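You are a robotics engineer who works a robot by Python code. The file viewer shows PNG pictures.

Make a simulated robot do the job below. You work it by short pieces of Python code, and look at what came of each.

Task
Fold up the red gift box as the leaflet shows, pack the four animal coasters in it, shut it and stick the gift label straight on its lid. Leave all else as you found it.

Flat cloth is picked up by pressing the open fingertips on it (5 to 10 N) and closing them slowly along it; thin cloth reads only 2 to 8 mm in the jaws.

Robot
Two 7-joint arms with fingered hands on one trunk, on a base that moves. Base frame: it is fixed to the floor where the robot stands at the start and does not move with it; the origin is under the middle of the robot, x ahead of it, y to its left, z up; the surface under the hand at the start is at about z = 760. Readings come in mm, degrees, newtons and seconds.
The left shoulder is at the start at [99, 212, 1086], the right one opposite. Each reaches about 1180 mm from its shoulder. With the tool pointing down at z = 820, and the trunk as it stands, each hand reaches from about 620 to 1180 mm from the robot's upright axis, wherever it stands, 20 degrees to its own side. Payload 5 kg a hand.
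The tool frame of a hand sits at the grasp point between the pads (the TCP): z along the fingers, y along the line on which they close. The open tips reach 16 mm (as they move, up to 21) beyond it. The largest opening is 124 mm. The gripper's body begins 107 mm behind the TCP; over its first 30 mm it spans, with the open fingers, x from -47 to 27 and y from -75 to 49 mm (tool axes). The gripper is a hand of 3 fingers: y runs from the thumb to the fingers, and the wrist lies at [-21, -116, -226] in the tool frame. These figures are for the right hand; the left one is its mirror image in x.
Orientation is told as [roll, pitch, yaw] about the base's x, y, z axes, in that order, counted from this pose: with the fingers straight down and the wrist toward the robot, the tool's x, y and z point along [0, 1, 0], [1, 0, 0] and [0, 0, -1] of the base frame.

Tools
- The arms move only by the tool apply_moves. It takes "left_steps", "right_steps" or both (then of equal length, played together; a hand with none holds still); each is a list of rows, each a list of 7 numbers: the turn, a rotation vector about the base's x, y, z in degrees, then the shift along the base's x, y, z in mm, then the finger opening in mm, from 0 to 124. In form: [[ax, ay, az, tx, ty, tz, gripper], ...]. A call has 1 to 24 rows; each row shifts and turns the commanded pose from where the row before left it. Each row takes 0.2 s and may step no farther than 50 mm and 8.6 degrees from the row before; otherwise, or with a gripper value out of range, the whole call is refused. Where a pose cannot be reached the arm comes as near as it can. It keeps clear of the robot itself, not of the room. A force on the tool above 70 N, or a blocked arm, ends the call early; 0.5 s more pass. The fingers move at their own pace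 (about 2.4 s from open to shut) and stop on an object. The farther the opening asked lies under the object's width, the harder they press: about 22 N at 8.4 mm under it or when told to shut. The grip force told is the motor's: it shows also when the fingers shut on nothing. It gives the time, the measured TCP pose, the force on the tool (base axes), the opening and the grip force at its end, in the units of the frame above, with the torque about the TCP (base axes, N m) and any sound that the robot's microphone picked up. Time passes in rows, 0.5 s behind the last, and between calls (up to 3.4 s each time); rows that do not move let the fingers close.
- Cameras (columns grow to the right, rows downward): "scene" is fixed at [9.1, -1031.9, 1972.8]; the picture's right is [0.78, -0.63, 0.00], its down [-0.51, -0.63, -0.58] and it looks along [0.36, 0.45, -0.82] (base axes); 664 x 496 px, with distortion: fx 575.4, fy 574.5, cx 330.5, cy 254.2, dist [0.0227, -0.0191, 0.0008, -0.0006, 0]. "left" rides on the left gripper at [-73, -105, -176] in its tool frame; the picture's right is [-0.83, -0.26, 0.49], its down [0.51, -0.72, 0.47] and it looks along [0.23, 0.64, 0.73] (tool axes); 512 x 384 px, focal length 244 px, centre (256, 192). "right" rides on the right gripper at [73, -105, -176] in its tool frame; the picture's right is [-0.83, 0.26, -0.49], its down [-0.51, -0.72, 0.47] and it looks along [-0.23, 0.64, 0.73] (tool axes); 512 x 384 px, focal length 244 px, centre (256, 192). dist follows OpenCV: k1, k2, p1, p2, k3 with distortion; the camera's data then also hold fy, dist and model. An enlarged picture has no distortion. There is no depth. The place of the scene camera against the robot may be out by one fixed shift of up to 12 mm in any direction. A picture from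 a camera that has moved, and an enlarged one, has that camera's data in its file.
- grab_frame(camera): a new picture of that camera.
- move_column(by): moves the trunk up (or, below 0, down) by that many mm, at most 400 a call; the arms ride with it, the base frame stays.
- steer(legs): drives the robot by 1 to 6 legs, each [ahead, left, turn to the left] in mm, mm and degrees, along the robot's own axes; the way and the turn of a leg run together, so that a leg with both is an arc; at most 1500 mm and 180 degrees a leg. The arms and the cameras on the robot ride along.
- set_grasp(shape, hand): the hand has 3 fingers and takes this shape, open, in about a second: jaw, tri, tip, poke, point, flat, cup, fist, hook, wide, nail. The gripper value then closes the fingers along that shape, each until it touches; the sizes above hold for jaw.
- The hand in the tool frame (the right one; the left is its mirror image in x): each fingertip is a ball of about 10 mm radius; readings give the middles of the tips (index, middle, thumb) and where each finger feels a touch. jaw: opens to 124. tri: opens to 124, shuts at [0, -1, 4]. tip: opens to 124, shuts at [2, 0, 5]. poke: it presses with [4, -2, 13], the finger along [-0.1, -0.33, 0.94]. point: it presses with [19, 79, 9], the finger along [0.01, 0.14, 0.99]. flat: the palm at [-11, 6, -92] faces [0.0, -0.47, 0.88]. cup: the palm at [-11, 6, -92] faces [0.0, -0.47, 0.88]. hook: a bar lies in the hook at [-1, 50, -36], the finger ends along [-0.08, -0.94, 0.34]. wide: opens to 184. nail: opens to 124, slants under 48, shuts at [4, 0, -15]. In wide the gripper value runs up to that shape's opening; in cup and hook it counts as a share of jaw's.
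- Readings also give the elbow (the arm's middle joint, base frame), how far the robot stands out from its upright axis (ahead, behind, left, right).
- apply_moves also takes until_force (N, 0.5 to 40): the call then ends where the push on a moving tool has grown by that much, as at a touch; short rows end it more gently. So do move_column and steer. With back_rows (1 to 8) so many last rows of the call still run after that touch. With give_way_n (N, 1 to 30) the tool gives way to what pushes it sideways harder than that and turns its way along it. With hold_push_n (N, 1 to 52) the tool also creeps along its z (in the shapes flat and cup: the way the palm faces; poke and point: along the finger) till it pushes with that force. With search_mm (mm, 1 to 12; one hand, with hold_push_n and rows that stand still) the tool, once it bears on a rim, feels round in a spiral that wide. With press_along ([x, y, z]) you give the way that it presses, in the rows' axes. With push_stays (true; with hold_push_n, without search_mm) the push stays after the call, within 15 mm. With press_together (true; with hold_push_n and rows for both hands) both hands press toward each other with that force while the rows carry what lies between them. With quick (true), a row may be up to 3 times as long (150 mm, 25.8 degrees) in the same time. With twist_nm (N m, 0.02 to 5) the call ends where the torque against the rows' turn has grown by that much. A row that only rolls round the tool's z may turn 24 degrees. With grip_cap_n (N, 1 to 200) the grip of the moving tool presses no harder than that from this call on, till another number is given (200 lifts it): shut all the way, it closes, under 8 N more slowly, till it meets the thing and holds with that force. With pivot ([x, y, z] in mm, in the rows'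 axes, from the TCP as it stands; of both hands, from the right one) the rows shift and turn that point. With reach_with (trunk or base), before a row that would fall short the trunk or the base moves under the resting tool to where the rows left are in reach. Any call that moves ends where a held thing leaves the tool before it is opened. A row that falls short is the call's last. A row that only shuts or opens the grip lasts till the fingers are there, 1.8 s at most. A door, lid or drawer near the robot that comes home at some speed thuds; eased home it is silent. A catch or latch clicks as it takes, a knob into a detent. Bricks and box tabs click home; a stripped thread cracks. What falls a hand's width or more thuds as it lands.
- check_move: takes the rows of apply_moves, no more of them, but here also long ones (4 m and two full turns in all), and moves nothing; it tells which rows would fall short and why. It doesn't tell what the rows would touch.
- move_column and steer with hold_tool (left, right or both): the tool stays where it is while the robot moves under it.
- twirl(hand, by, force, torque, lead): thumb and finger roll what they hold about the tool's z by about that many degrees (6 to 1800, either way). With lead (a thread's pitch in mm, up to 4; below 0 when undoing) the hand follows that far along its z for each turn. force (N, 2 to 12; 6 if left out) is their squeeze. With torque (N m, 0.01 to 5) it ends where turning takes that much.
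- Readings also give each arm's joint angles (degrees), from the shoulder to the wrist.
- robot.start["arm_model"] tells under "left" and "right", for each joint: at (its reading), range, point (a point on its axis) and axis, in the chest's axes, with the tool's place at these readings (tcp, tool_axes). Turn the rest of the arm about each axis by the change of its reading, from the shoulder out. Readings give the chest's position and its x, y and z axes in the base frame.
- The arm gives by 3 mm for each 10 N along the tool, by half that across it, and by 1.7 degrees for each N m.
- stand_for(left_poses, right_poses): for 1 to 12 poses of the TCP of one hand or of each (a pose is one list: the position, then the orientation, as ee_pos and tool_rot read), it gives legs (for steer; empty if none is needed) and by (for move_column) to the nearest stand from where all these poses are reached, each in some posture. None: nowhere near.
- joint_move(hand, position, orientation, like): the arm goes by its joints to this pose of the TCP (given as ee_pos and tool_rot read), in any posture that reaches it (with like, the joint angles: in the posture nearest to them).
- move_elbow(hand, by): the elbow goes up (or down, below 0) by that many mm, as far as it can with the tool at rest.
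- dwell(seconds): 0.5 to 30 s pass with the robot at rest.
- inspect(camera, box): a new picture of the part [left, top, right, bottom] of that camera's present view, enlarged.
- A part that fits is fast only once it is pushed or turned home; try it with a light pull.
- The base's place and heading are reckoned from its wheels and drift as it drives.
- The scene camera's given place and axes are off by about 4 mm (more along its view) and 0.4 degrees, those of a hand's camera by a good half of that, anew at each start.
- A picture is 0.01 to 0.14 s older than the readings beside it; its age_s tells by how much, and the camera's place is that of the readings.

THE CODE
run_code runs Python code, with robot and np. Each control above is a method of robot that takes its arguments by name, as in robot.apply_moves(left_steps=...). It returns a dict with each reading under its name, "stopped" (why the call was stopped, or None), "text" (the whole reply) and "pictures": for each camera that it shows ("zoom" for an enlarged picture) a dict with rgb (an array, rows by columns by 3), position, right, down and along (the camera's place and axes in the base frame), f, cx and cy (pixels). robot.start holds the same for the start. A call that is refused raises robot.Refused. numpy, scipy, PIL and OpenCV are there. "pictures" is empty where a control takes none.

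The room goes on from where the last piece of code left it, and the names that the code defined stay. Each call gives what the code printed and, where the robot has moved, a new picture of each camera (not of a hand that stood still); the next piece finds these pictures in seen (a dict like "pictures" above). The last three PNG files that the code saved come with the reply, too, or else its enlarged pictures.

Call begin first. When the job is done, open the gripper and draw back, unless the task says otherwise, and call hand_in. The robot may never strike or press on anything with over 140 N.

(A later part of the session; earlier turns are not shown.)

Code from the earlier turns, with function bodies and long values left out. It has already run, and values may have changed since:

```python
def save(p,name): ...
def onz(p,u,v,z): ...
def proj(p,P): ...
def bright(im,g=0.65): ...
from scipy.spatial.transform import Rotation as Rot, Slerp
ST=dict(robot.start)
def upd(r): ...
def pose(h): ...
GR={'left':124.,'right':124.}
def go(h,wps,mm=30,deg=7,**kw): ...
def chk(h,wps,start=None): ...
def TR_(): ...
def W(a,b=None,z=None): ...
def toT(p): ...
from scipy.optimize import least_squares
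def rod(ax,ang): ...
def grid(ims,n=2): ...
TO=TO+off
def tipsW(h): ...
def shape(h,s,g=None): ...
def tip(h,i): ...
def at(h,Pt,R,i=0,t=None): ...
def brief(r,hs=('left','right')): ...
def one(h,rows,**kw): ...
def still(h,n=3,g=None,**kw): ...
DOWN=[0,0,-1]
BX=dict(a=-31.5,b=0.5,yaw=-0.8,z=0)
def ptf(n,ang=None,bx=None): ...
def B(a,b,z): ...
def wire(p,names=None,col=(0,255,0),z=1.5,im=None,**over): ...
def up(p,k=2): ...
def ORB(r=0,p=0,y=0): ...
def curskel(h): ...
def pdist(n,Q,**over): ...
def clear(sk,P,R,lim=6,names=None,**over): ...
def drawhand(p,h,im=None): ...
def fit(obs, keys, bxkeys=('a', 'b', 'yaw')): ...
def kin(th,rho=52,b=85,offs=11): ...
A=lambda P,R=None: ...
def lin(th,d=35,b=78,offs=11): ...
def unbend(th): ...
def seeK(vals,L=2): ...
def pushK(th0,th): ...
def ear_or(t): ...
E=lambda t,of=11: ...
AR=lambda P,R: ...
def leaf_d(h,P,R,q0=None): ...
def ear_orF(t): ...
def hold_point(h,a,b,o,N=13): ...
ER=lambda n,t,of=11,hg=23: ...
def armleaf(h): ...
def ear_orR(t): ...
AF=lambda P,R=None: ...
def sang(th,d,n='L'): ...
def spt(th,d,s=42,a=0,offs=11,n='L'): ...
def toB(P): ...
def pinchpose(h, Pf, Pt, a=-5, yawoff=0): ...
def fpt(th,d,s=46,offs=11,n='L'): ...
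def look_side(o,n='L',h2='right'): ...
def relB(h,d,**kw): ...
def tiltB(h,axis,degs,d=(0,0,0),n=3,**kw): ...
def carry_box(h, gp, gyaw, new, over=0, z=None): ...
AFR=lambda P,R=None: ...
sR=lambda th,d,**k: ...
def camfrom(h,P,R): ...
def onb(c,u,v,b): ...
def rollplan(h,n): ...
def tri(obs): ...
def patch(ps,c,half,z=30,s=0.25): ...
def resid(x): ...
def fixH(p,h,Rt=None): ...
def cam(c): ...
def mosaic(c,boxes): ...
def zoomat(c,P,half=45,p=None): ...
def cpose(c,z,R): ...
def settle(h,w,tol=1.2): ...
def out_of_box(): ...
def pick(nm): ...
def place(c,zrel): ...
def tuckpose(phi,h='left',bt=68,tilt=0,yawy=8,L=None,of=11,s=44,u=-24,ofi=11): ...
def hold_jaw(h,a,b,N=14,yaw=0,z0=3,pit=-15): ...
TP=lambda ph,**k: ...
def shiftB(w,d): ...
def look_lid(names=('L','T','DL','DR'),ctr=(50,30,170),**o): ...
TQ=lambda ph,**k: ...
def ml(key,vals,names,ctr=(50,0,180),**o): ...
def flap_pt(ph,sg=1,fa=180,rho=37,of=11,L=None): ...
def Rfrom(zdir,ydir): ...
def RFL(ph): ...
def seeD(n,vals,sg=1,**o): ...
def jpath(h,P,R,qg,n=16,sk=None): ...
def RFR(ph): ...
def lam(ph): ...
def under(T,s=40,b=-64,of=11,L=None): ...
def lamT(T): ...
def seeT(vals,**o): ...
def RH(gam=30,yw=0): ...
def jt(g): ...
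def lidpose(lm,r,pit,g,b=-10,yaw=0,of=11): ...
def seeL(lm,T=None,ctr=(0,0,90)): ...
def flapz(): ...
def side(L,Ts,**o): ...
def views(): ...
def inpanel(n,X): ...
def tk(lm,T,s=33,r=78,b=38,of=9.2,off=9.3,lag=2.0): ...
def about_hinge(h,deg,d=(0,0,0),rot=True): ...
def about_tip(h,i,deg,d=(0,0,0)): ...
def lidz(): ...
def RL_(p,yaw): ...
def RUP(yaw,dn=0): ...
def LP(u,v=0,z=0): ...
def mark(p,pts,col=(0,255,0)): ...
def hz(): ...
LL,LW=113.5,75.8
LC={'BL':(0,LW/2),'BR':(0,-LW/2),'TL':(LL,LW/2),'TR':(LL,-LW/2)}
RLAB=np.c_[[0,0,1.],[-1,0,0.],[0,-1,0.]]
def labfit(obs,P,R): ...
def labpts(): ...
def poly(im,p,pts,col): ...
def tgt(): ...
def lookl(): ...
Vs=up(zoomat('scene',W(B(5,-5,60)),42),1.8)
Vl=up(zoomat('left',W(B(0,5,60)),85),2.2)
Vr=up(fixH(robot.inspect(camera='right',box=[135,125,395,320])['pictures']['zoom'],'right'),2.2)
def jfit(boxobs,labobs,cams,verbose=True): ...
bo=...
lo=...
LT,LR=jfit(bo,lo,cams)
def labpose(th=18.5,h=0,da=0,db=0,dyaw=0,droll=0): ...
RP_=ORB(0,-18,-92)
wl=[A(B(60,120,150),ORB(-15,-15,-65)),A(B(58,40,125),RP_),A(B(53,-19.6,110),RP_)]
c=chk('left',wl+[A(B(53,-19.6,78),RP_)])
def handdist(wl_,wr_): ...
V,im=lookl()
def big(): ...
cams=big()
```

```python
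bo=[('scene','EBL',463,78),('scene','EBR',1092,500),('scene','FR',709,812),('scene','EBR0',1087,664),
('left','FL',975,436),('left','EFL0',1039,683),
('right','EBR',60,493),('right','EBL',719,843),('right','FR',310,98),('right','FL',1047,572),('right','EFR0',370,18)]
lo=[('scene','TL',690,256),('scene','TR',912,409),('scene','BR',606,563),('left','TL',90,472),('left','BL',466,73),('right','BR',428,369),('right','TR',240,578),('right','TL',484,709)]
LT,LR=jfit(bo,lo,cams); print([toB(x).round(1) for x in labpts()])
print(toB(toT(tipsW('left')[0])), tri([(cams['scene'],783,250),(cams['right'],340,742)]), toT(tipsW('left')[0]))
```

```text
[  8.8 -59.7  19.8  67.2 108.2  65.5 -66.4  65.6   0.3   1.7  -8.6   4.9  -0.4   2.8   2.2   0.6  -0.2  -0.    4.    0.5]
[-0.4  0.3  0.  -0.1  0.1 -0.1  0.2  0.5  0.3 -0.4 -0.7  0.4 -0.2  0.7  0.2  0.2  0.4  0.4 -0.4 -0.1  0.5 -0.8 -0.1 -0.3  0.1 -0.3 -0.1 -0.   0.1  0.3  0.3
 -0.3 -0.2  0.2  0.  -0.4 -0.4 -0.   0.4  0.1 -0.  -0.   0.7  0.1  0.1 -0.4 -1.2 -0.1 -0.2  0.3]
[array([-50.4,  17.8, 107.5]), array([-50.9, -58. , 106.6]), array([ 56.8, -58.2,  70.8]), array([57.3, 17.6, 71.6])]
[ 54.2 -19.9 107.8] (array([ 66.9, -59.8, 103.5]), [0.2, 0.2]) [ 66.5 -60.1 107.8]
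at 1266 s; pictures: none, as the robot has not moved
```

```python
w=labpose(18.5,h=-0.8,da=-0.3)
r=go('right',[w],mm=1,deg=0.5,until_force=1.5); print([toB(x).round(1) for x in labpts()])
RP_=ORB(0,-18,-92); tL=tip('left',0)
wl=(at('left',B(51.5,-19.6,86),RP_,t=tL),RP_)
r=go('left',[wl],mm=4,until_force=1.5,quiet=True); settle('left',wl,0.8); print(toB(toT(tipsW('left')[0])))
V,im=lookl(); save(im,'a.png')
```

```text
right: T[-24.9 -93.   98.3] rotT[   7.3   66.2 -152.7] F_T[0.1 0.6 0.2] w0.0 gf11.6 tips[[-21.1, -101.9, 89.6], [-29.4, -78.1, 89.4], [-19.2, -91.2, 103.9]] touch[[9.0, 1.1, 4.3], [-14.5, -0.3, 3.8], [-0.3, -0.9, 4.8]]

[array([-51.6,  17.8, 100.1]), array([-51.4, -58. , 100.3]), array([ 56.1, -57.9,  63.9]), array([55.9, 17.9, 63.7])]
[ 50.2 -19.3  85.5]
at 1271 s; pictures: scene, right, left, a.png
```

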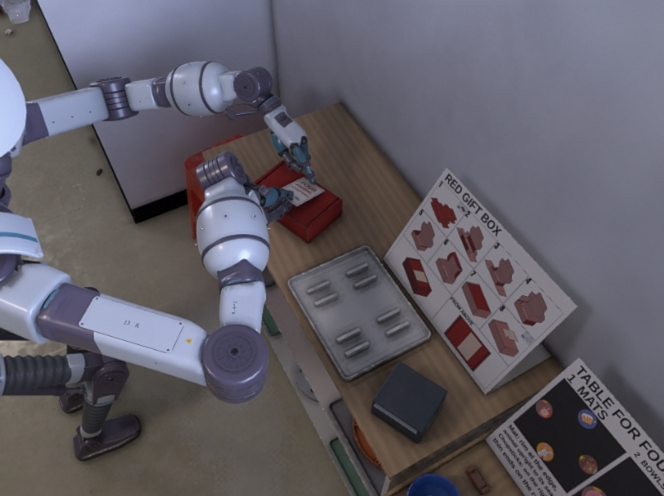

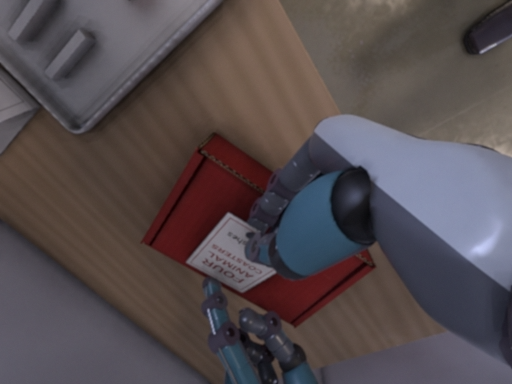

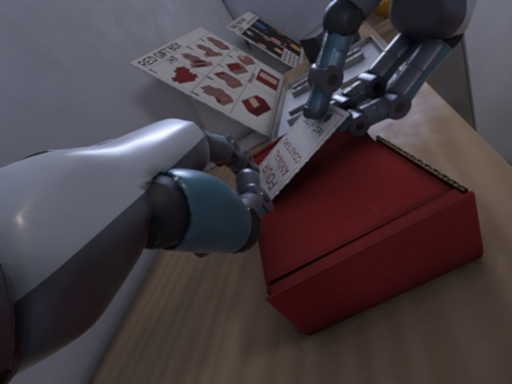

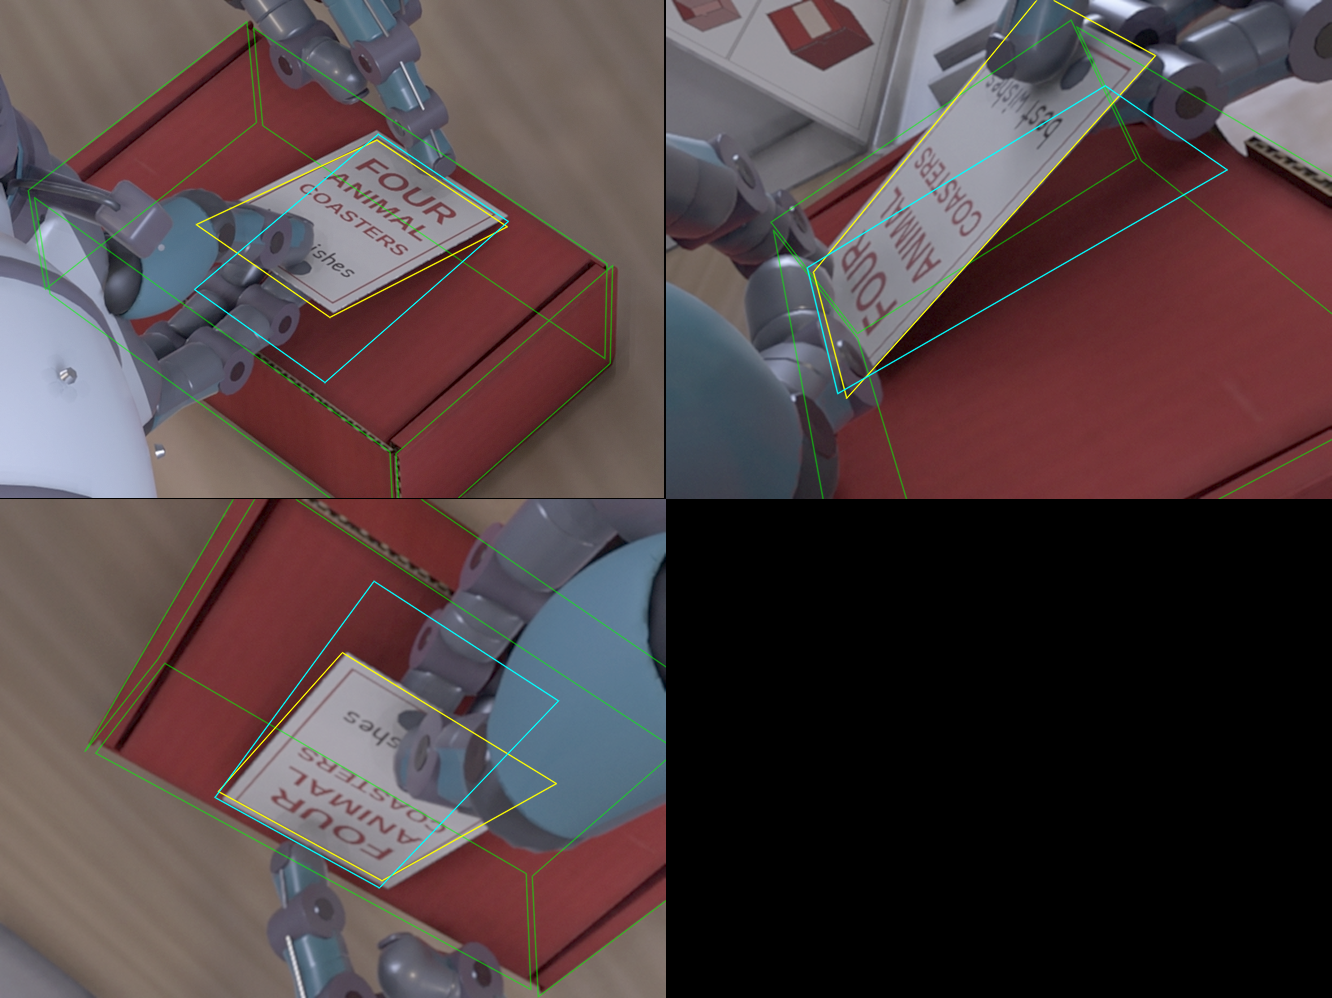

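```python
r=relB('left',[0.8,0,-11],mm=0.8,until_force=1.5); print(toB(toT(tipsW('left')[0])))
r=still('left',6,hold_push_n=3,press_along=DOWN,push_stays=True); print(toB(toT(tipsW('left')[0])))
V,im=lookl(); save(im,'a.png')
```

```text
left: T[58.9 13.4 53.5] rotT[ -0.2 -18.5 -72.1] F_T[-0.7 -0.3  0.5] w0.0 gf0.0 tips[[63.5, -63.4, 78.8], [63.5, 47.5, 117.7], [45.2, -17.0, 96.5]] touch[[-20.8, 74.7, 8.4], None, None]
stopped in row 14 (left hand): the force on the tool changed by as much as was asked; the commanded pose now lies on the row's line, as far along as the tool got
[ 50.2 -22.   78.8]
left: T[57.9 12.9 51.2] rotT[ -0.2 -18.6 -71.9] F_T[ 0.1 -0.2  2.5] w0.0 gf0.1 tips[[62.7, -63.8, 76.6], [62.3, 47.1, 115.4], [44.2, -17.4, 94.3]] touch[[-20.6, 76.5, 6.0], None, None]

[ 49.4 -22.1  76.6]
at 1276 s; pictures: scene, left, a.png
```

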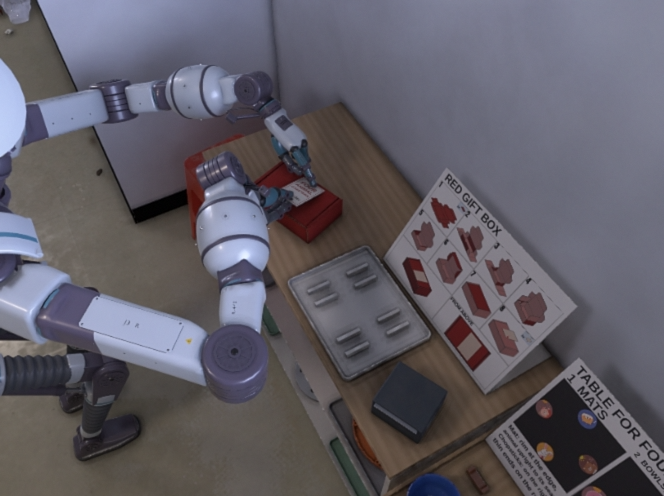

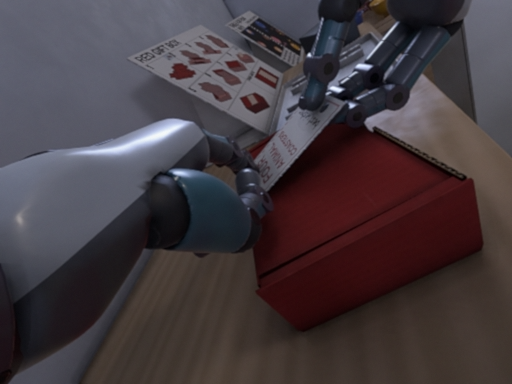

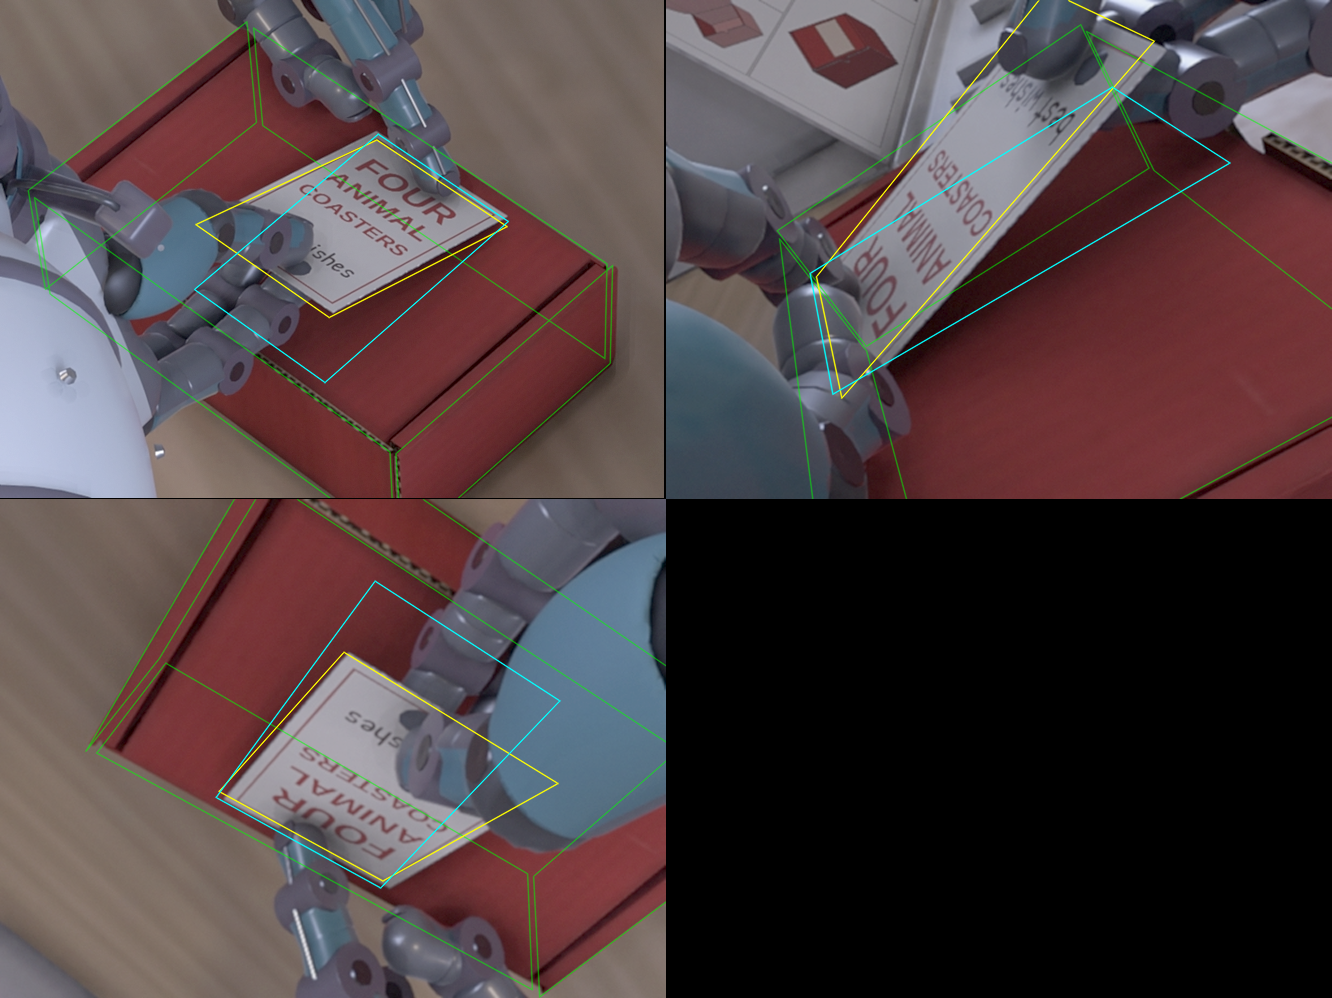

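```python
P,R=pose('right')
r=go('right',[(P-R[:,1]*3,R,8),(P-R[:,1]*6.5,R,8)],mm=4,quiet=True); r=still('right',2)
V,im0=lookl()
r=relB('right',[-14,0,0.5],mm=1.5,until_force=2)
V,im1=lookl()
save(im0,'a.png'); save(im1,'b.png')
```

```text
right: T[-23.  -92.2 104.5] rotT[   7.4   66.3 -152.5] F_T[ 0.3 -0.1 -0.7] w5.5 gf0.0 tips[[-20.4, -100.0, 90.9], [-28.7, -78.8, 89.9], [-15.6, -88.4, 115.3]] touchNone

right: T[-36.9 -94.9 104.9] rotT[   7.4   66.3 -152.6] F_T[-0.   0.6 -0.4] w5.5 gf0.0 tips[[-34.3, -102.7, 91.3], [-42.6, -81.5, 90.3], [-29.6, -91.1, 115.7]] touchNone
at 1280 s; pictures: scene, right, left, a.png, b.png
```

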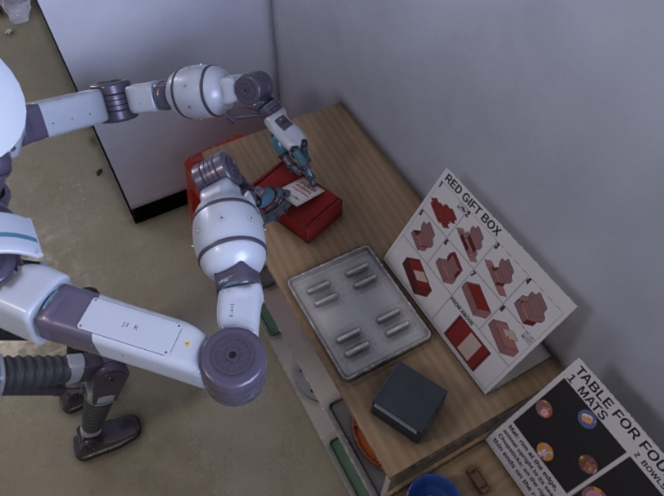

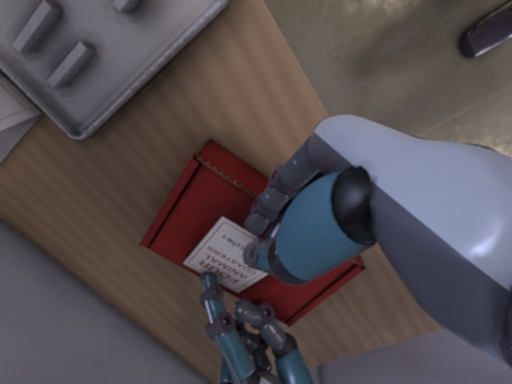

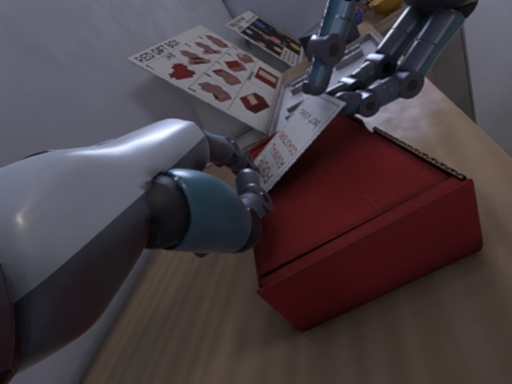

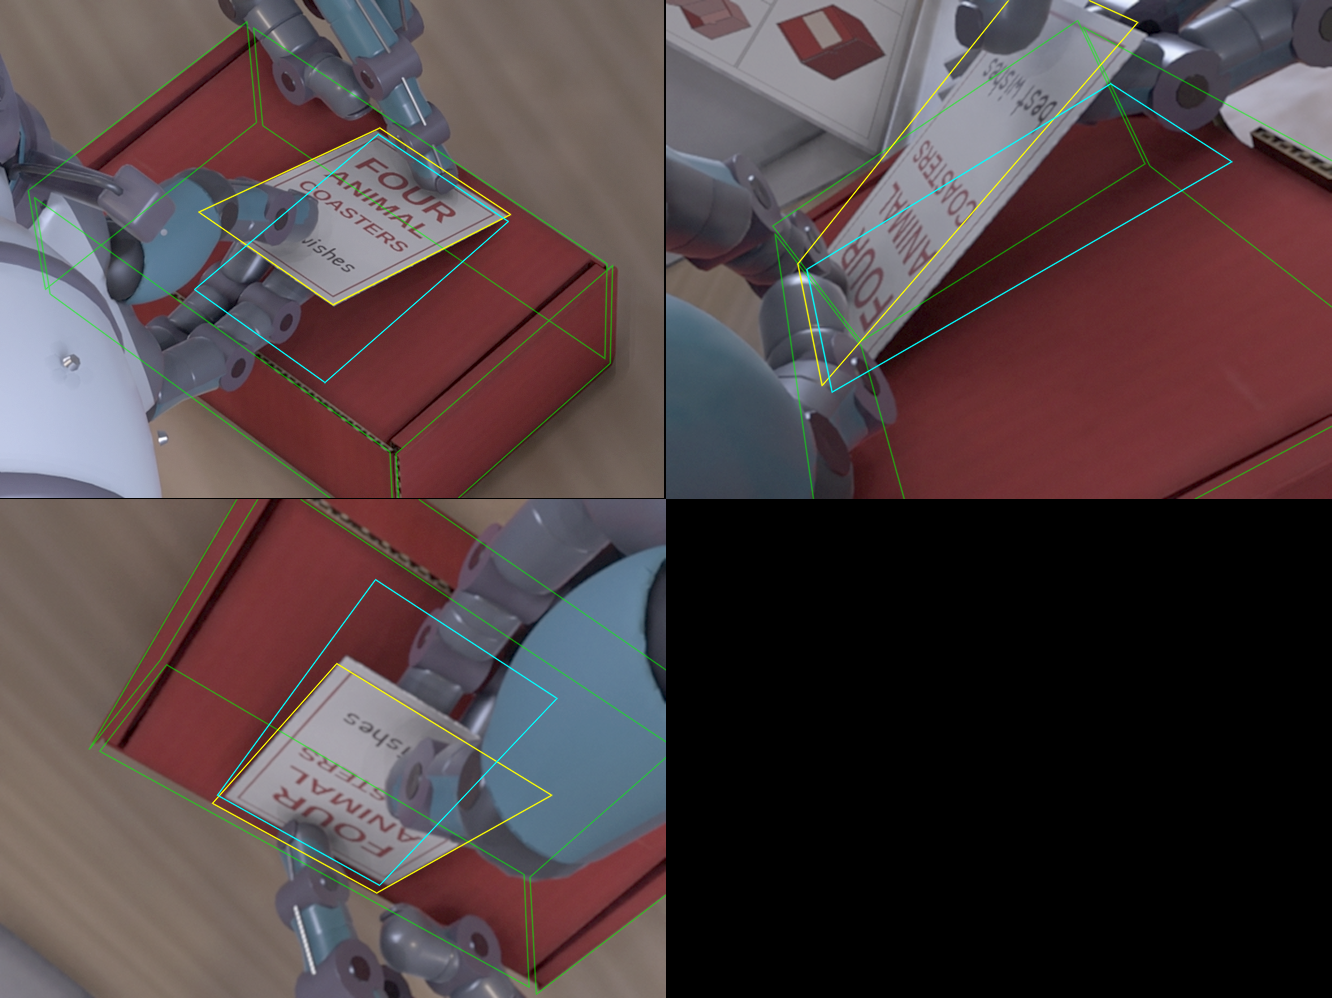

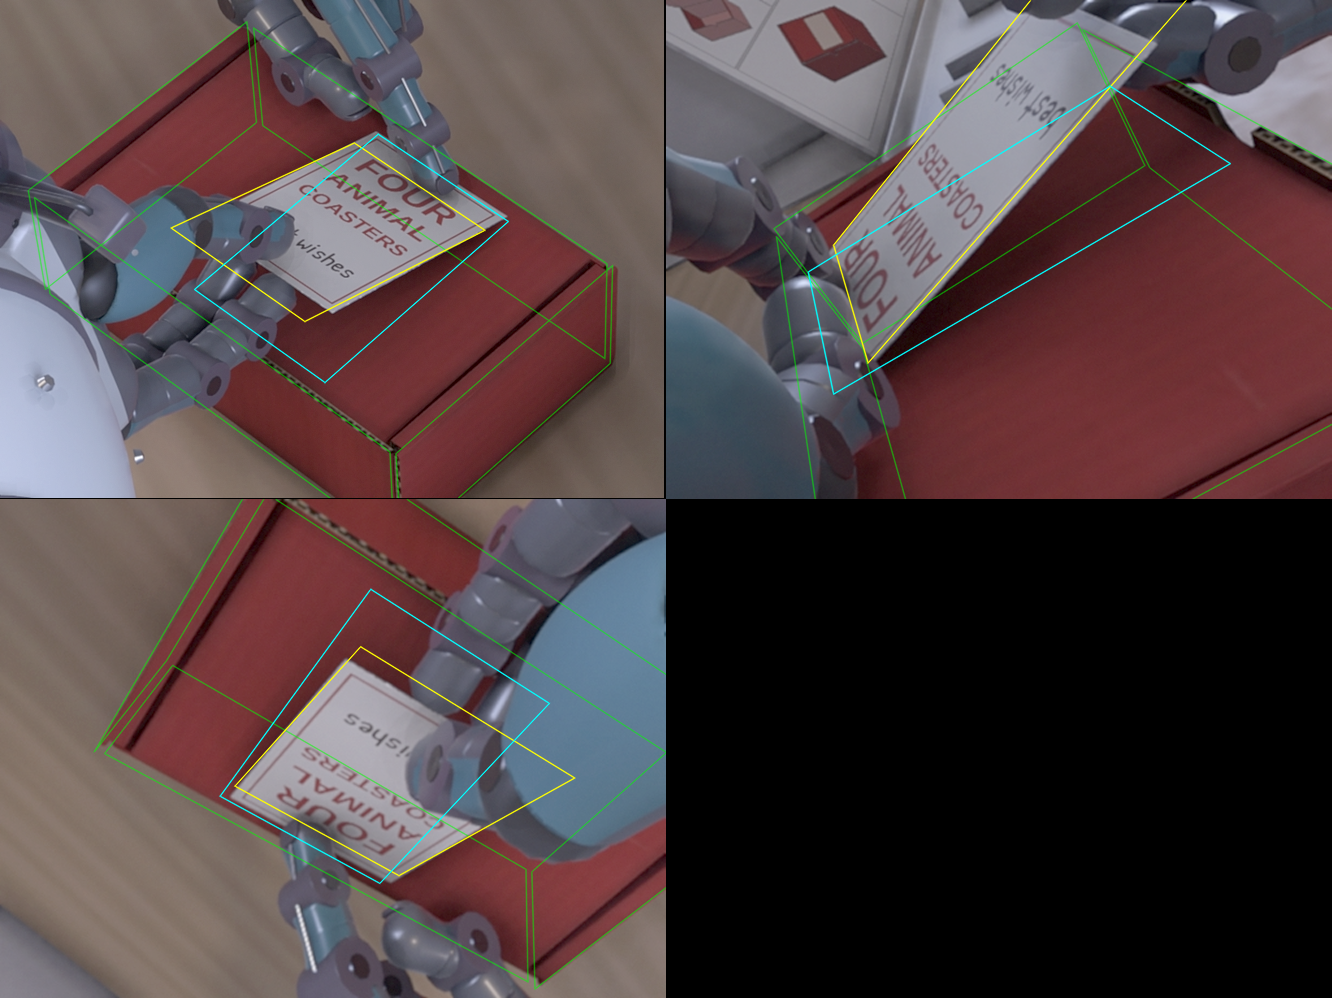

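```python
r=relB('right',[-22,0,0],mm=1.0,until_force=2)
r=upd(robot.dwell(seconds=1)); brief(r)
V,im1=lookl(); save(im1,'a.png')
```

```text
right: T[ -58.1 -104.4  105.4] rotT[   7.4   66.3 -152.6] F_T[-0.4 -0.1 -0.2] w8.8 gf0.0 tips[[-55.2, -112.7, 91.3], [-65.5, -91.9, 90.7], [-49.4, -100.5, 118.0]] touchNone

left: T[57.4 12.9 48.6] rotT[ -0.3 -18.7 -72.1] F_T[ 0.2 -0.1  3. ] w0.0 gf0.2 tips[[61.7, -63.0, 74.1], [62.0, 47.3, 112.7], [43.6, -17.3, 91.7]] touch[[-19.0, 75.2, 7.8], None, None]
right: T[ -58.  -104.5  105.4] rotT[   7.3   66.3 -152.6] F_T[-0.3  0.6  0. ] w8.8 gf0.0 tips[[-55.1, -112.9, 91.3], [-65.4, -92.1, 90.7], [-49.3, -100.7, 118.0]] touchNone
at 1286 s; pictures: scene, right, left, a.png
```

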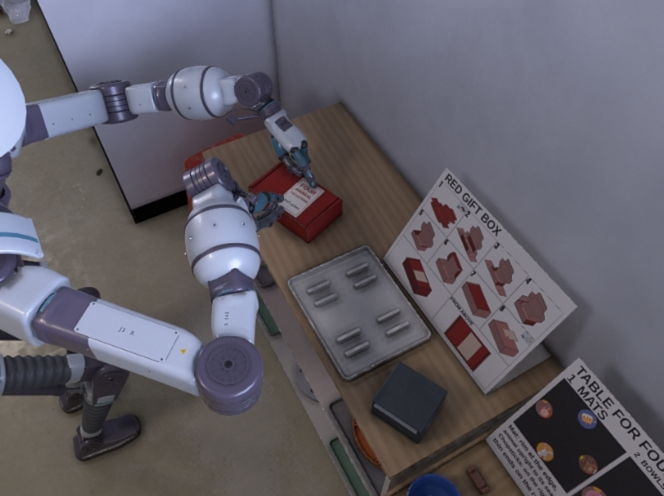

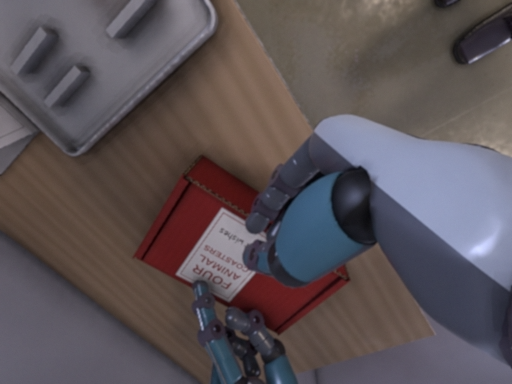

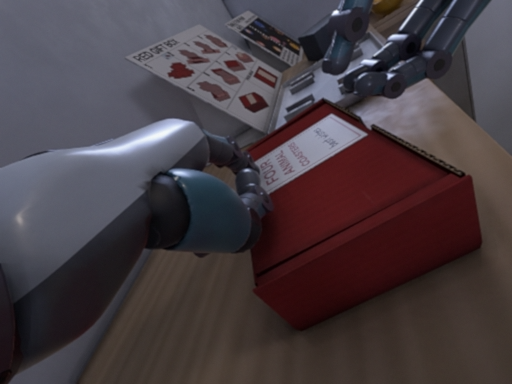

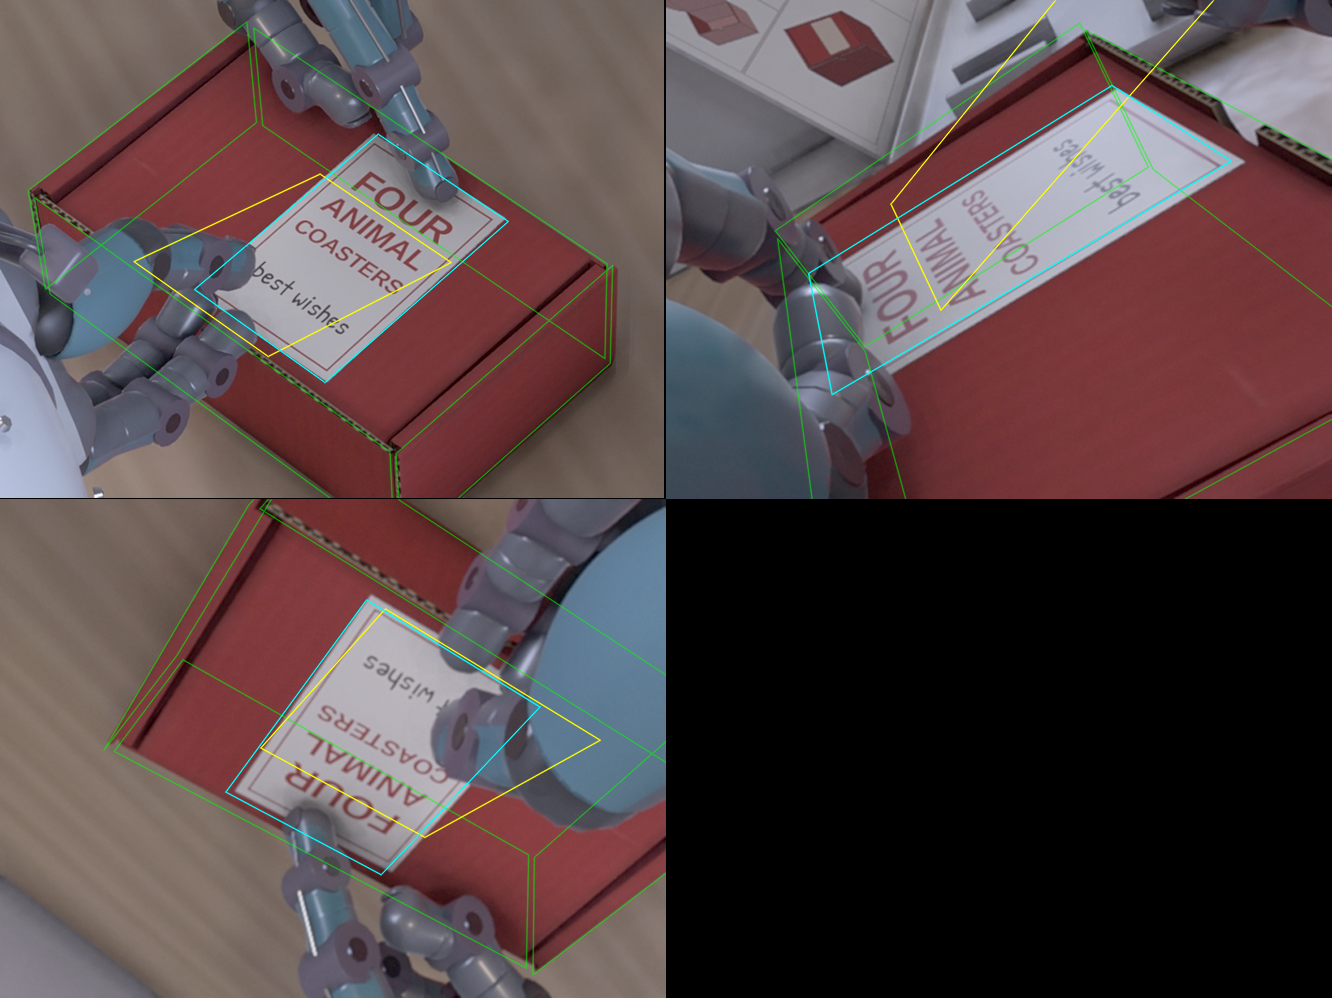

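```python
r=relB('right',[-15,0,25],mm=8,quiet=True)
r=go('right',[(W(-50,-230,190),RUP(25,15))],mm=15,deg=4); print(ST['right_joint angles'])
r=still('left',8,hold_push_n=8,press_along=DOWN)
def lidtop(a): return 65.8+(a-57)*0.033
def dab(a,b,N=8):
    tL=np.array([-18.6,76.8,0.]); z0=lidtop(a)+8.8
    P,R=pose('left')
    r=go('left',[(P+[0,0,13],RP_)],mm=5,quiet=True)
    r=go('left',[(at('left',B(a,b,z0+12),RP_,t=tL),RP_),(at('left',B(a,b,z0+4),RP_,t=tL),RP_)],mm=10,quiet=True)
    r=one('left',[[0,0,0,0,0,-1,0]]*8,until_force=2,quiet=True) if False else robot.apply_moves(left_steps=[[0,0,0,0,0,-1,0]]*7,until_force=2); upd(r)
    r=still('left',9,hold_push_n=N,press_along=DOWN,quiet=True)
    print((a,b),toB(toT(tipsW('left')[0])).round(1),np.round(np.array(ST['left_force'])@TR_(),1),r['stopped'],[l for l in r['text'].split('\n') if 'sound' in l.lower()])
dab(0,-19.6); dab(-45,-19.6)
zs=zoomat('scene',W(B(0,-10,60)),40); zr=up(zoomat('right',W(B(0,-10,60)),80),1.3)
save(grid([poly(wire(z,['F','K','SL','SR']),z,tgt(),(0,255,255)) for z in (zs,zr)]),'a.png')
```

```text
right: T[ -50.8 -230.4  190.3] rotT[   0.7   74.9 -154.3] F_T[0.8 0.4 0.1] w8.8 gf0.1 tips[[-45.6, -237.0, 175.9], [-57.5, -217.0, 176.1], [-43.9, -227.2, 204.2]] touchNone

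[115.6, 73.1, -73.0, 130.8, -109.5, 65.8, 36.4]
left: T[56.9 13.7 46. ] rotT[ -0.4 -19.4 -72.1] F_T[-0.9  1.6  8.8] w0.0 gf0.1 tips[[61.1, -61.8, 72.4], [61.4, 48.9, 109.7], [43.1, -15.9, 89.5]] touch[[-17.5, 75.6, 7.8], None, None]

(0, -19.6) [  0.6 -23.5  71.4] [0.1 0.3 7. ] None []
(-45, -19.6) [-47.5 -20.7  67.9] [-0.8  2.1  8.5] None []
at 1306 s; pictures: scene, right, left, a.png
```

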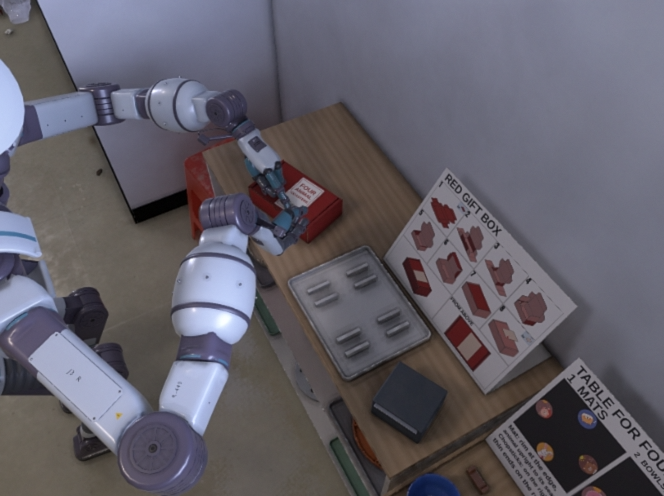

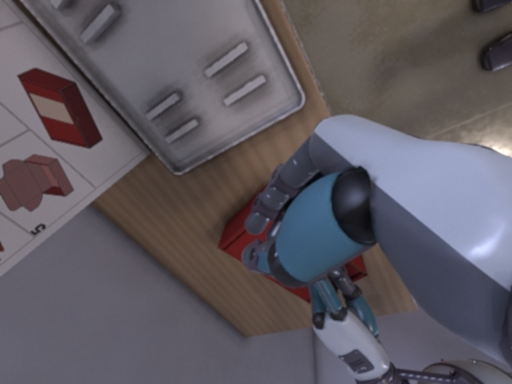

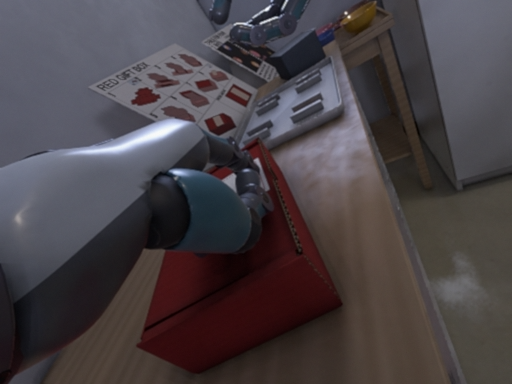

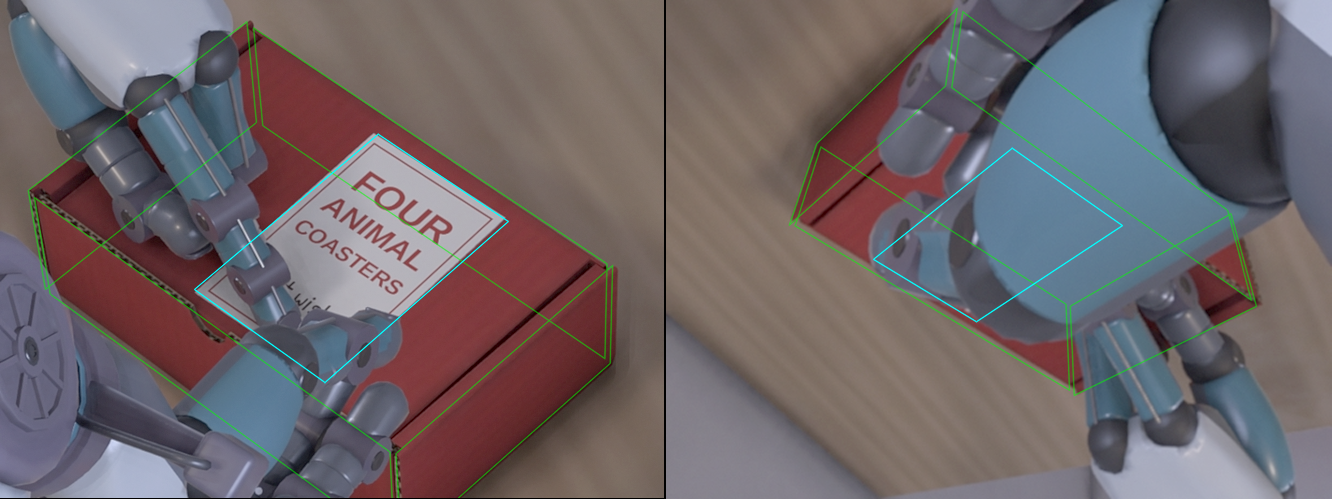

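```python
r=go('right',[(W(-50,-380,200),RUP(25,15))],mm=20,deg=4,quiet=True)
for a,b in [(-46,-45),(-23,-45),(0,-45),(23,-45),(47,-45),(23,-18),(-23,-18),(-46,10),(-23,10),(0,10),(23,10),(47,10)]:
    dab(a,b)
r=relB('left',[0,0,25],mm=6,quiet=True); r=relB('left',[0,110,60],mm=15)
zs=up(zoomat('scene',W(B(0,-5,55)),42),1.7); save(bright(zs['rgb']),'a.png')
save(bright(up(zoomat('left',W(B(0,0,50)),110),2)['rgb']),'b.png')
```

```text
(-46, -45) [-45.8 -44.9  69.1] [-0.1  1.4  9.1] None []
(-23, -45) [-23.3 -45.3  70.7] [1.7 0.  6.6] None []
(0, -45) [  0.8 -46.5  71.4] [-0.8  2.1  8.1] None []
(23, -45) [ 21.2 -47.4  72.2] [-0.2  0.5  8.2] None []
(47, -45) [ 45.2 -48.5  71.8] [0.1 1.1 8.8] None []
(23, -18) [ 23.2 -21.   71.2] [-0.4  0.3  8.5] None []
(-23, -18) [-24.5 -18.9  69.2] [0.1 0.7 7.1] None []
(-46, 10) [-46.6   8.4  68. ] [-0.3 -0.6  8. ] None []
(-23, 10) [-23.2  10.4  69.4] [-0.8  2.3  6.8] None []
(0, 10) [-1.2 10.3 69.5] [-0.8  0.8  8.3] None []
(23, 10) [23.   8.8 71.2] [-1.8  1.6  7. ] None []
(47, 10) [45.2 10.4 72.9] [ 0.2 -0.8  7.8] None []
left: T[  7.1 146.  125.1] rotT[  0.1 -17.8 -71.9] F_T[-0.1 -0.  -0.8] w119.1 gf0.0 tips[[12.7, 69.8, 148.4], [11.5, 179.3, 189.8], [-6.5, 115.1, 167.7]] touchNone
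at 1392 s; pictures: scene, right, left, a.png, b.png
```

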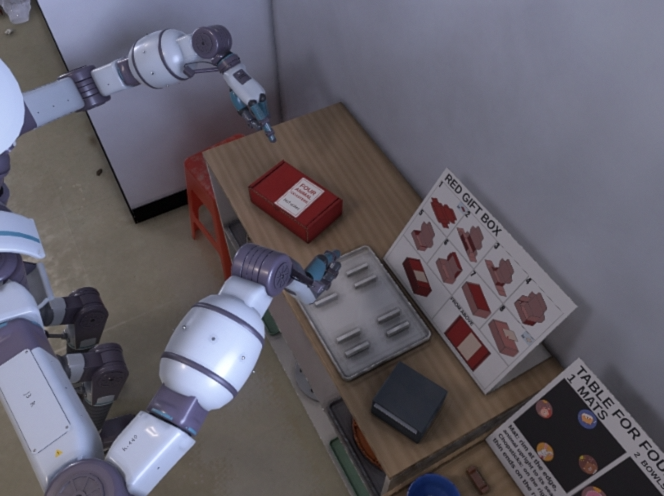

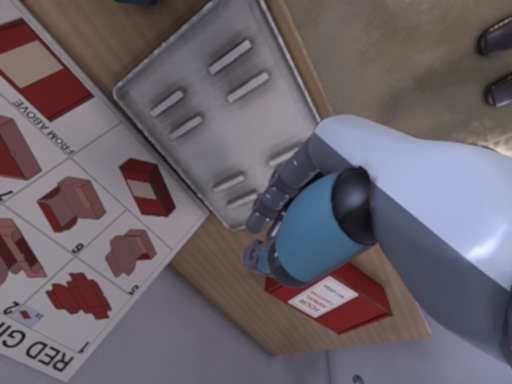

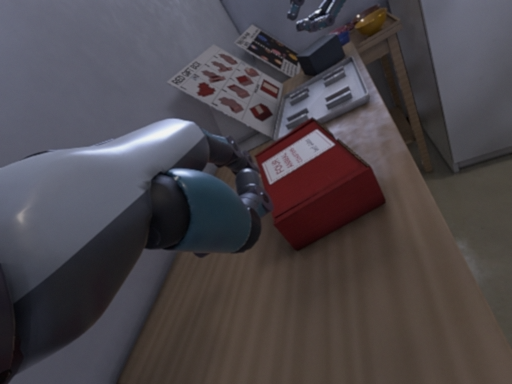

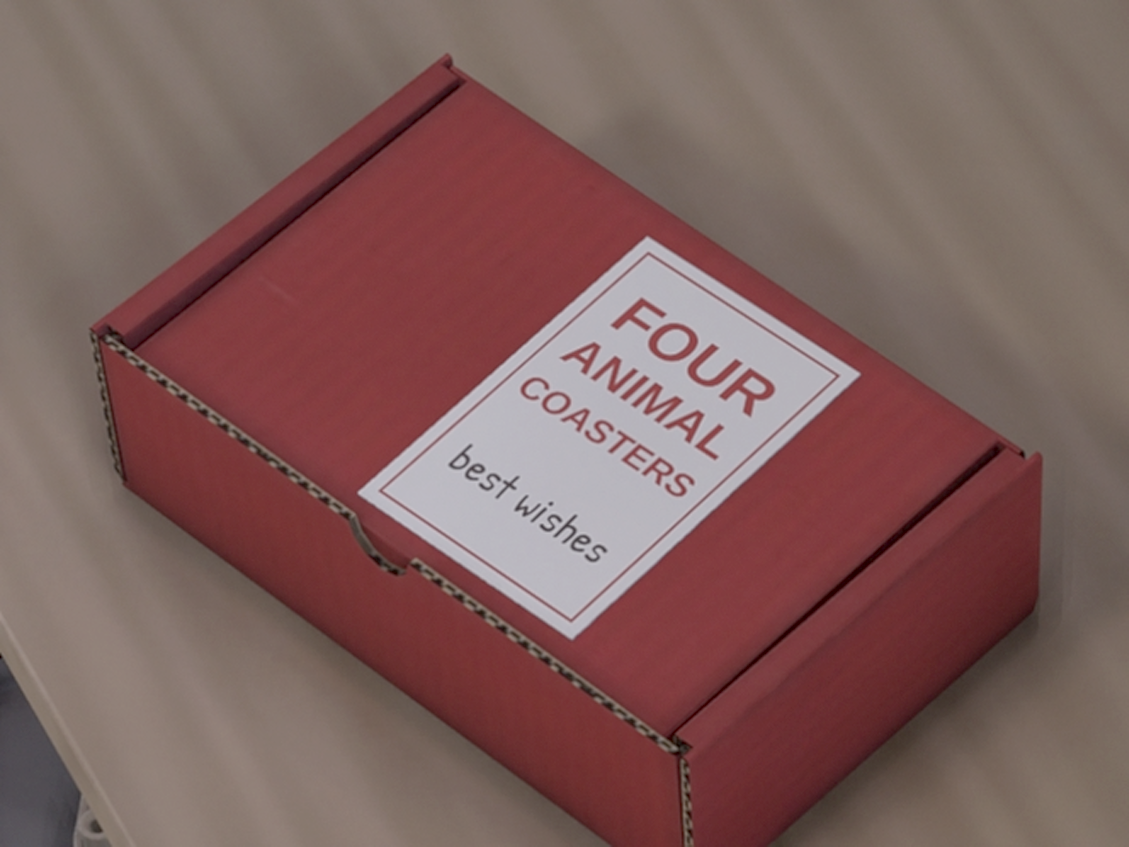

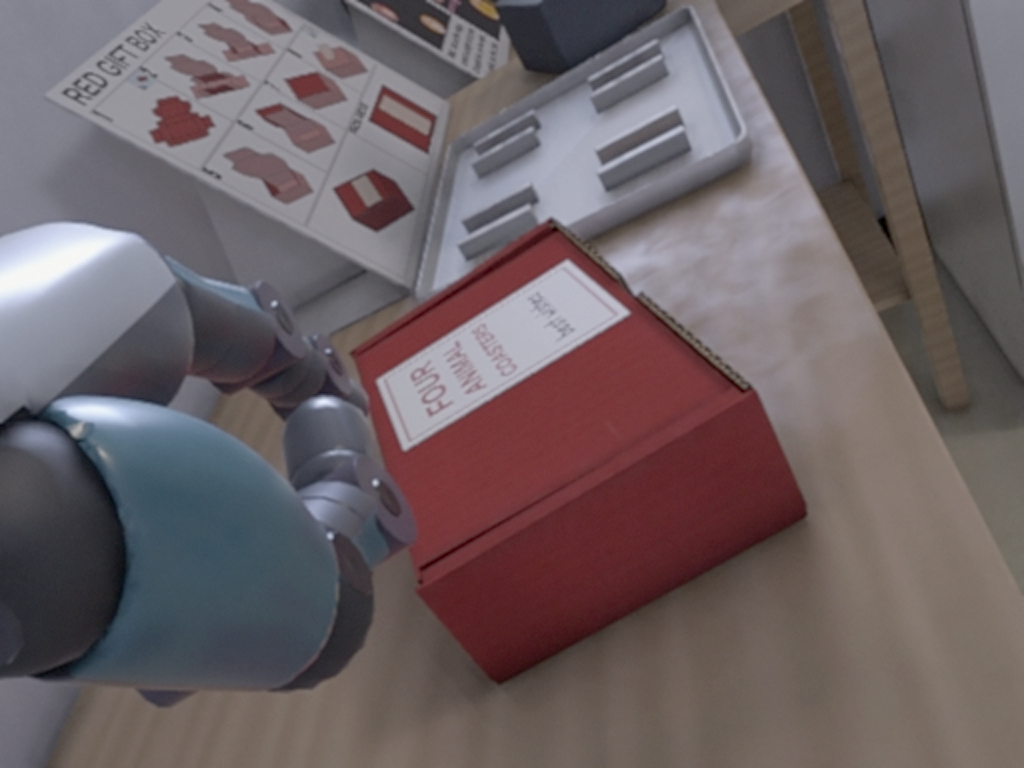

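```python
def labmeasure(z,lab,box):
    zt=TO[2]; g=lambda uv,h: toT(onz(z,*uv,zt+h))[:2]
    Bc=np.array([g(box[0],65.5),g(box[1],65.5),g(box[2],65.5),g(box[3],65.5)])  # EBL,EBR,FR,FL
    eb=(Bc[0]-Bc[1])+(Bc[3]-Bc[2]); eb/=np.linalg.norm(eb); ea=np.array([eb[1],-eb[0]]); c=Bc.mean(0)
    Lc=np.array([g(lab[0],66),g(lab[1],66),g(lab[2],62.5),g(lab[3],62.5)])-c; Lc=np.c_[Lc@ea,Lc@eb]
    d=(Lc[0]-Lc[3])+(Lc[1]-Lc[2]); e=(Lc[0]-Lc[1])+(Lc[3]-Lc[2])
    print(Lc.round(1).tolist(),'centre',Lc.mean(0).round(1),'skew',round(np.degrees(np.arctan2(d[1],d[0])),2),round(np.degrees(np.arctan2(-e[0],e[1])),2))
labmeasure(zs,[(647,236),(861,374),(573,639),(358,493)],[(447,54),(1042,454),(679,748),(108,338)])
z_before=zs
r=go('left',[A(B(0,-15,110),RP_)],mm=15,quiet=True)
r=relB('left',[0,0,-22],mm=5,quiet=True); dab(0,-15,N=12)
r=still('left',8,hold_push_n=3,press_along=DOWN,quiet=True)
r=relB('left',[0,-8,0],mm=0.8,hold_push_n=3,press_along=DOWN); print(toB(toT(tipsW('left')[0])))
r=relB('left',[0,0,25],mm=5,quiet=True); r=relB('left',[0,110,60],mm=15,quiet=True)
zs=up(zoomat('scene',W(B(0,-5,55)),42),1.7)
a_=bright(z_before['rgb']).astype(int); b_=bright(zs['rgb']).astype(int)
save(bright(zs['rgb']),'a.png'); save(np.clip(128+2*(b_-a_),0,255).astype(np.uint8),'b.png')
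```

```text
[[54.1, 21.2], [55.8, -54.6], [-57.6, -57.9], [-59.5, 17.5]] centre [ -1.8 -18.5] skew 1.74 1.38
(0, -15) [ -1.2 -18.8  71.5] [-0.3  1.2 12.8] None []
left: T[10.7 -7.9 46.4] rotT[ -0.4 -18.3 -72.4] F_T[-0.8  1.3  2.9] w119.3 gf0.0 tips[[15.0, -83.7, 70.8], [15.8, 26.1, 110.7], [-3.0, -38.2, 89.4]] touch[[-17.9, 75.6, 6.3], None, None]

[ -2.2 -24.7  70.8]
at 1410 s; pictures: scene, left, a.png, b.png
```

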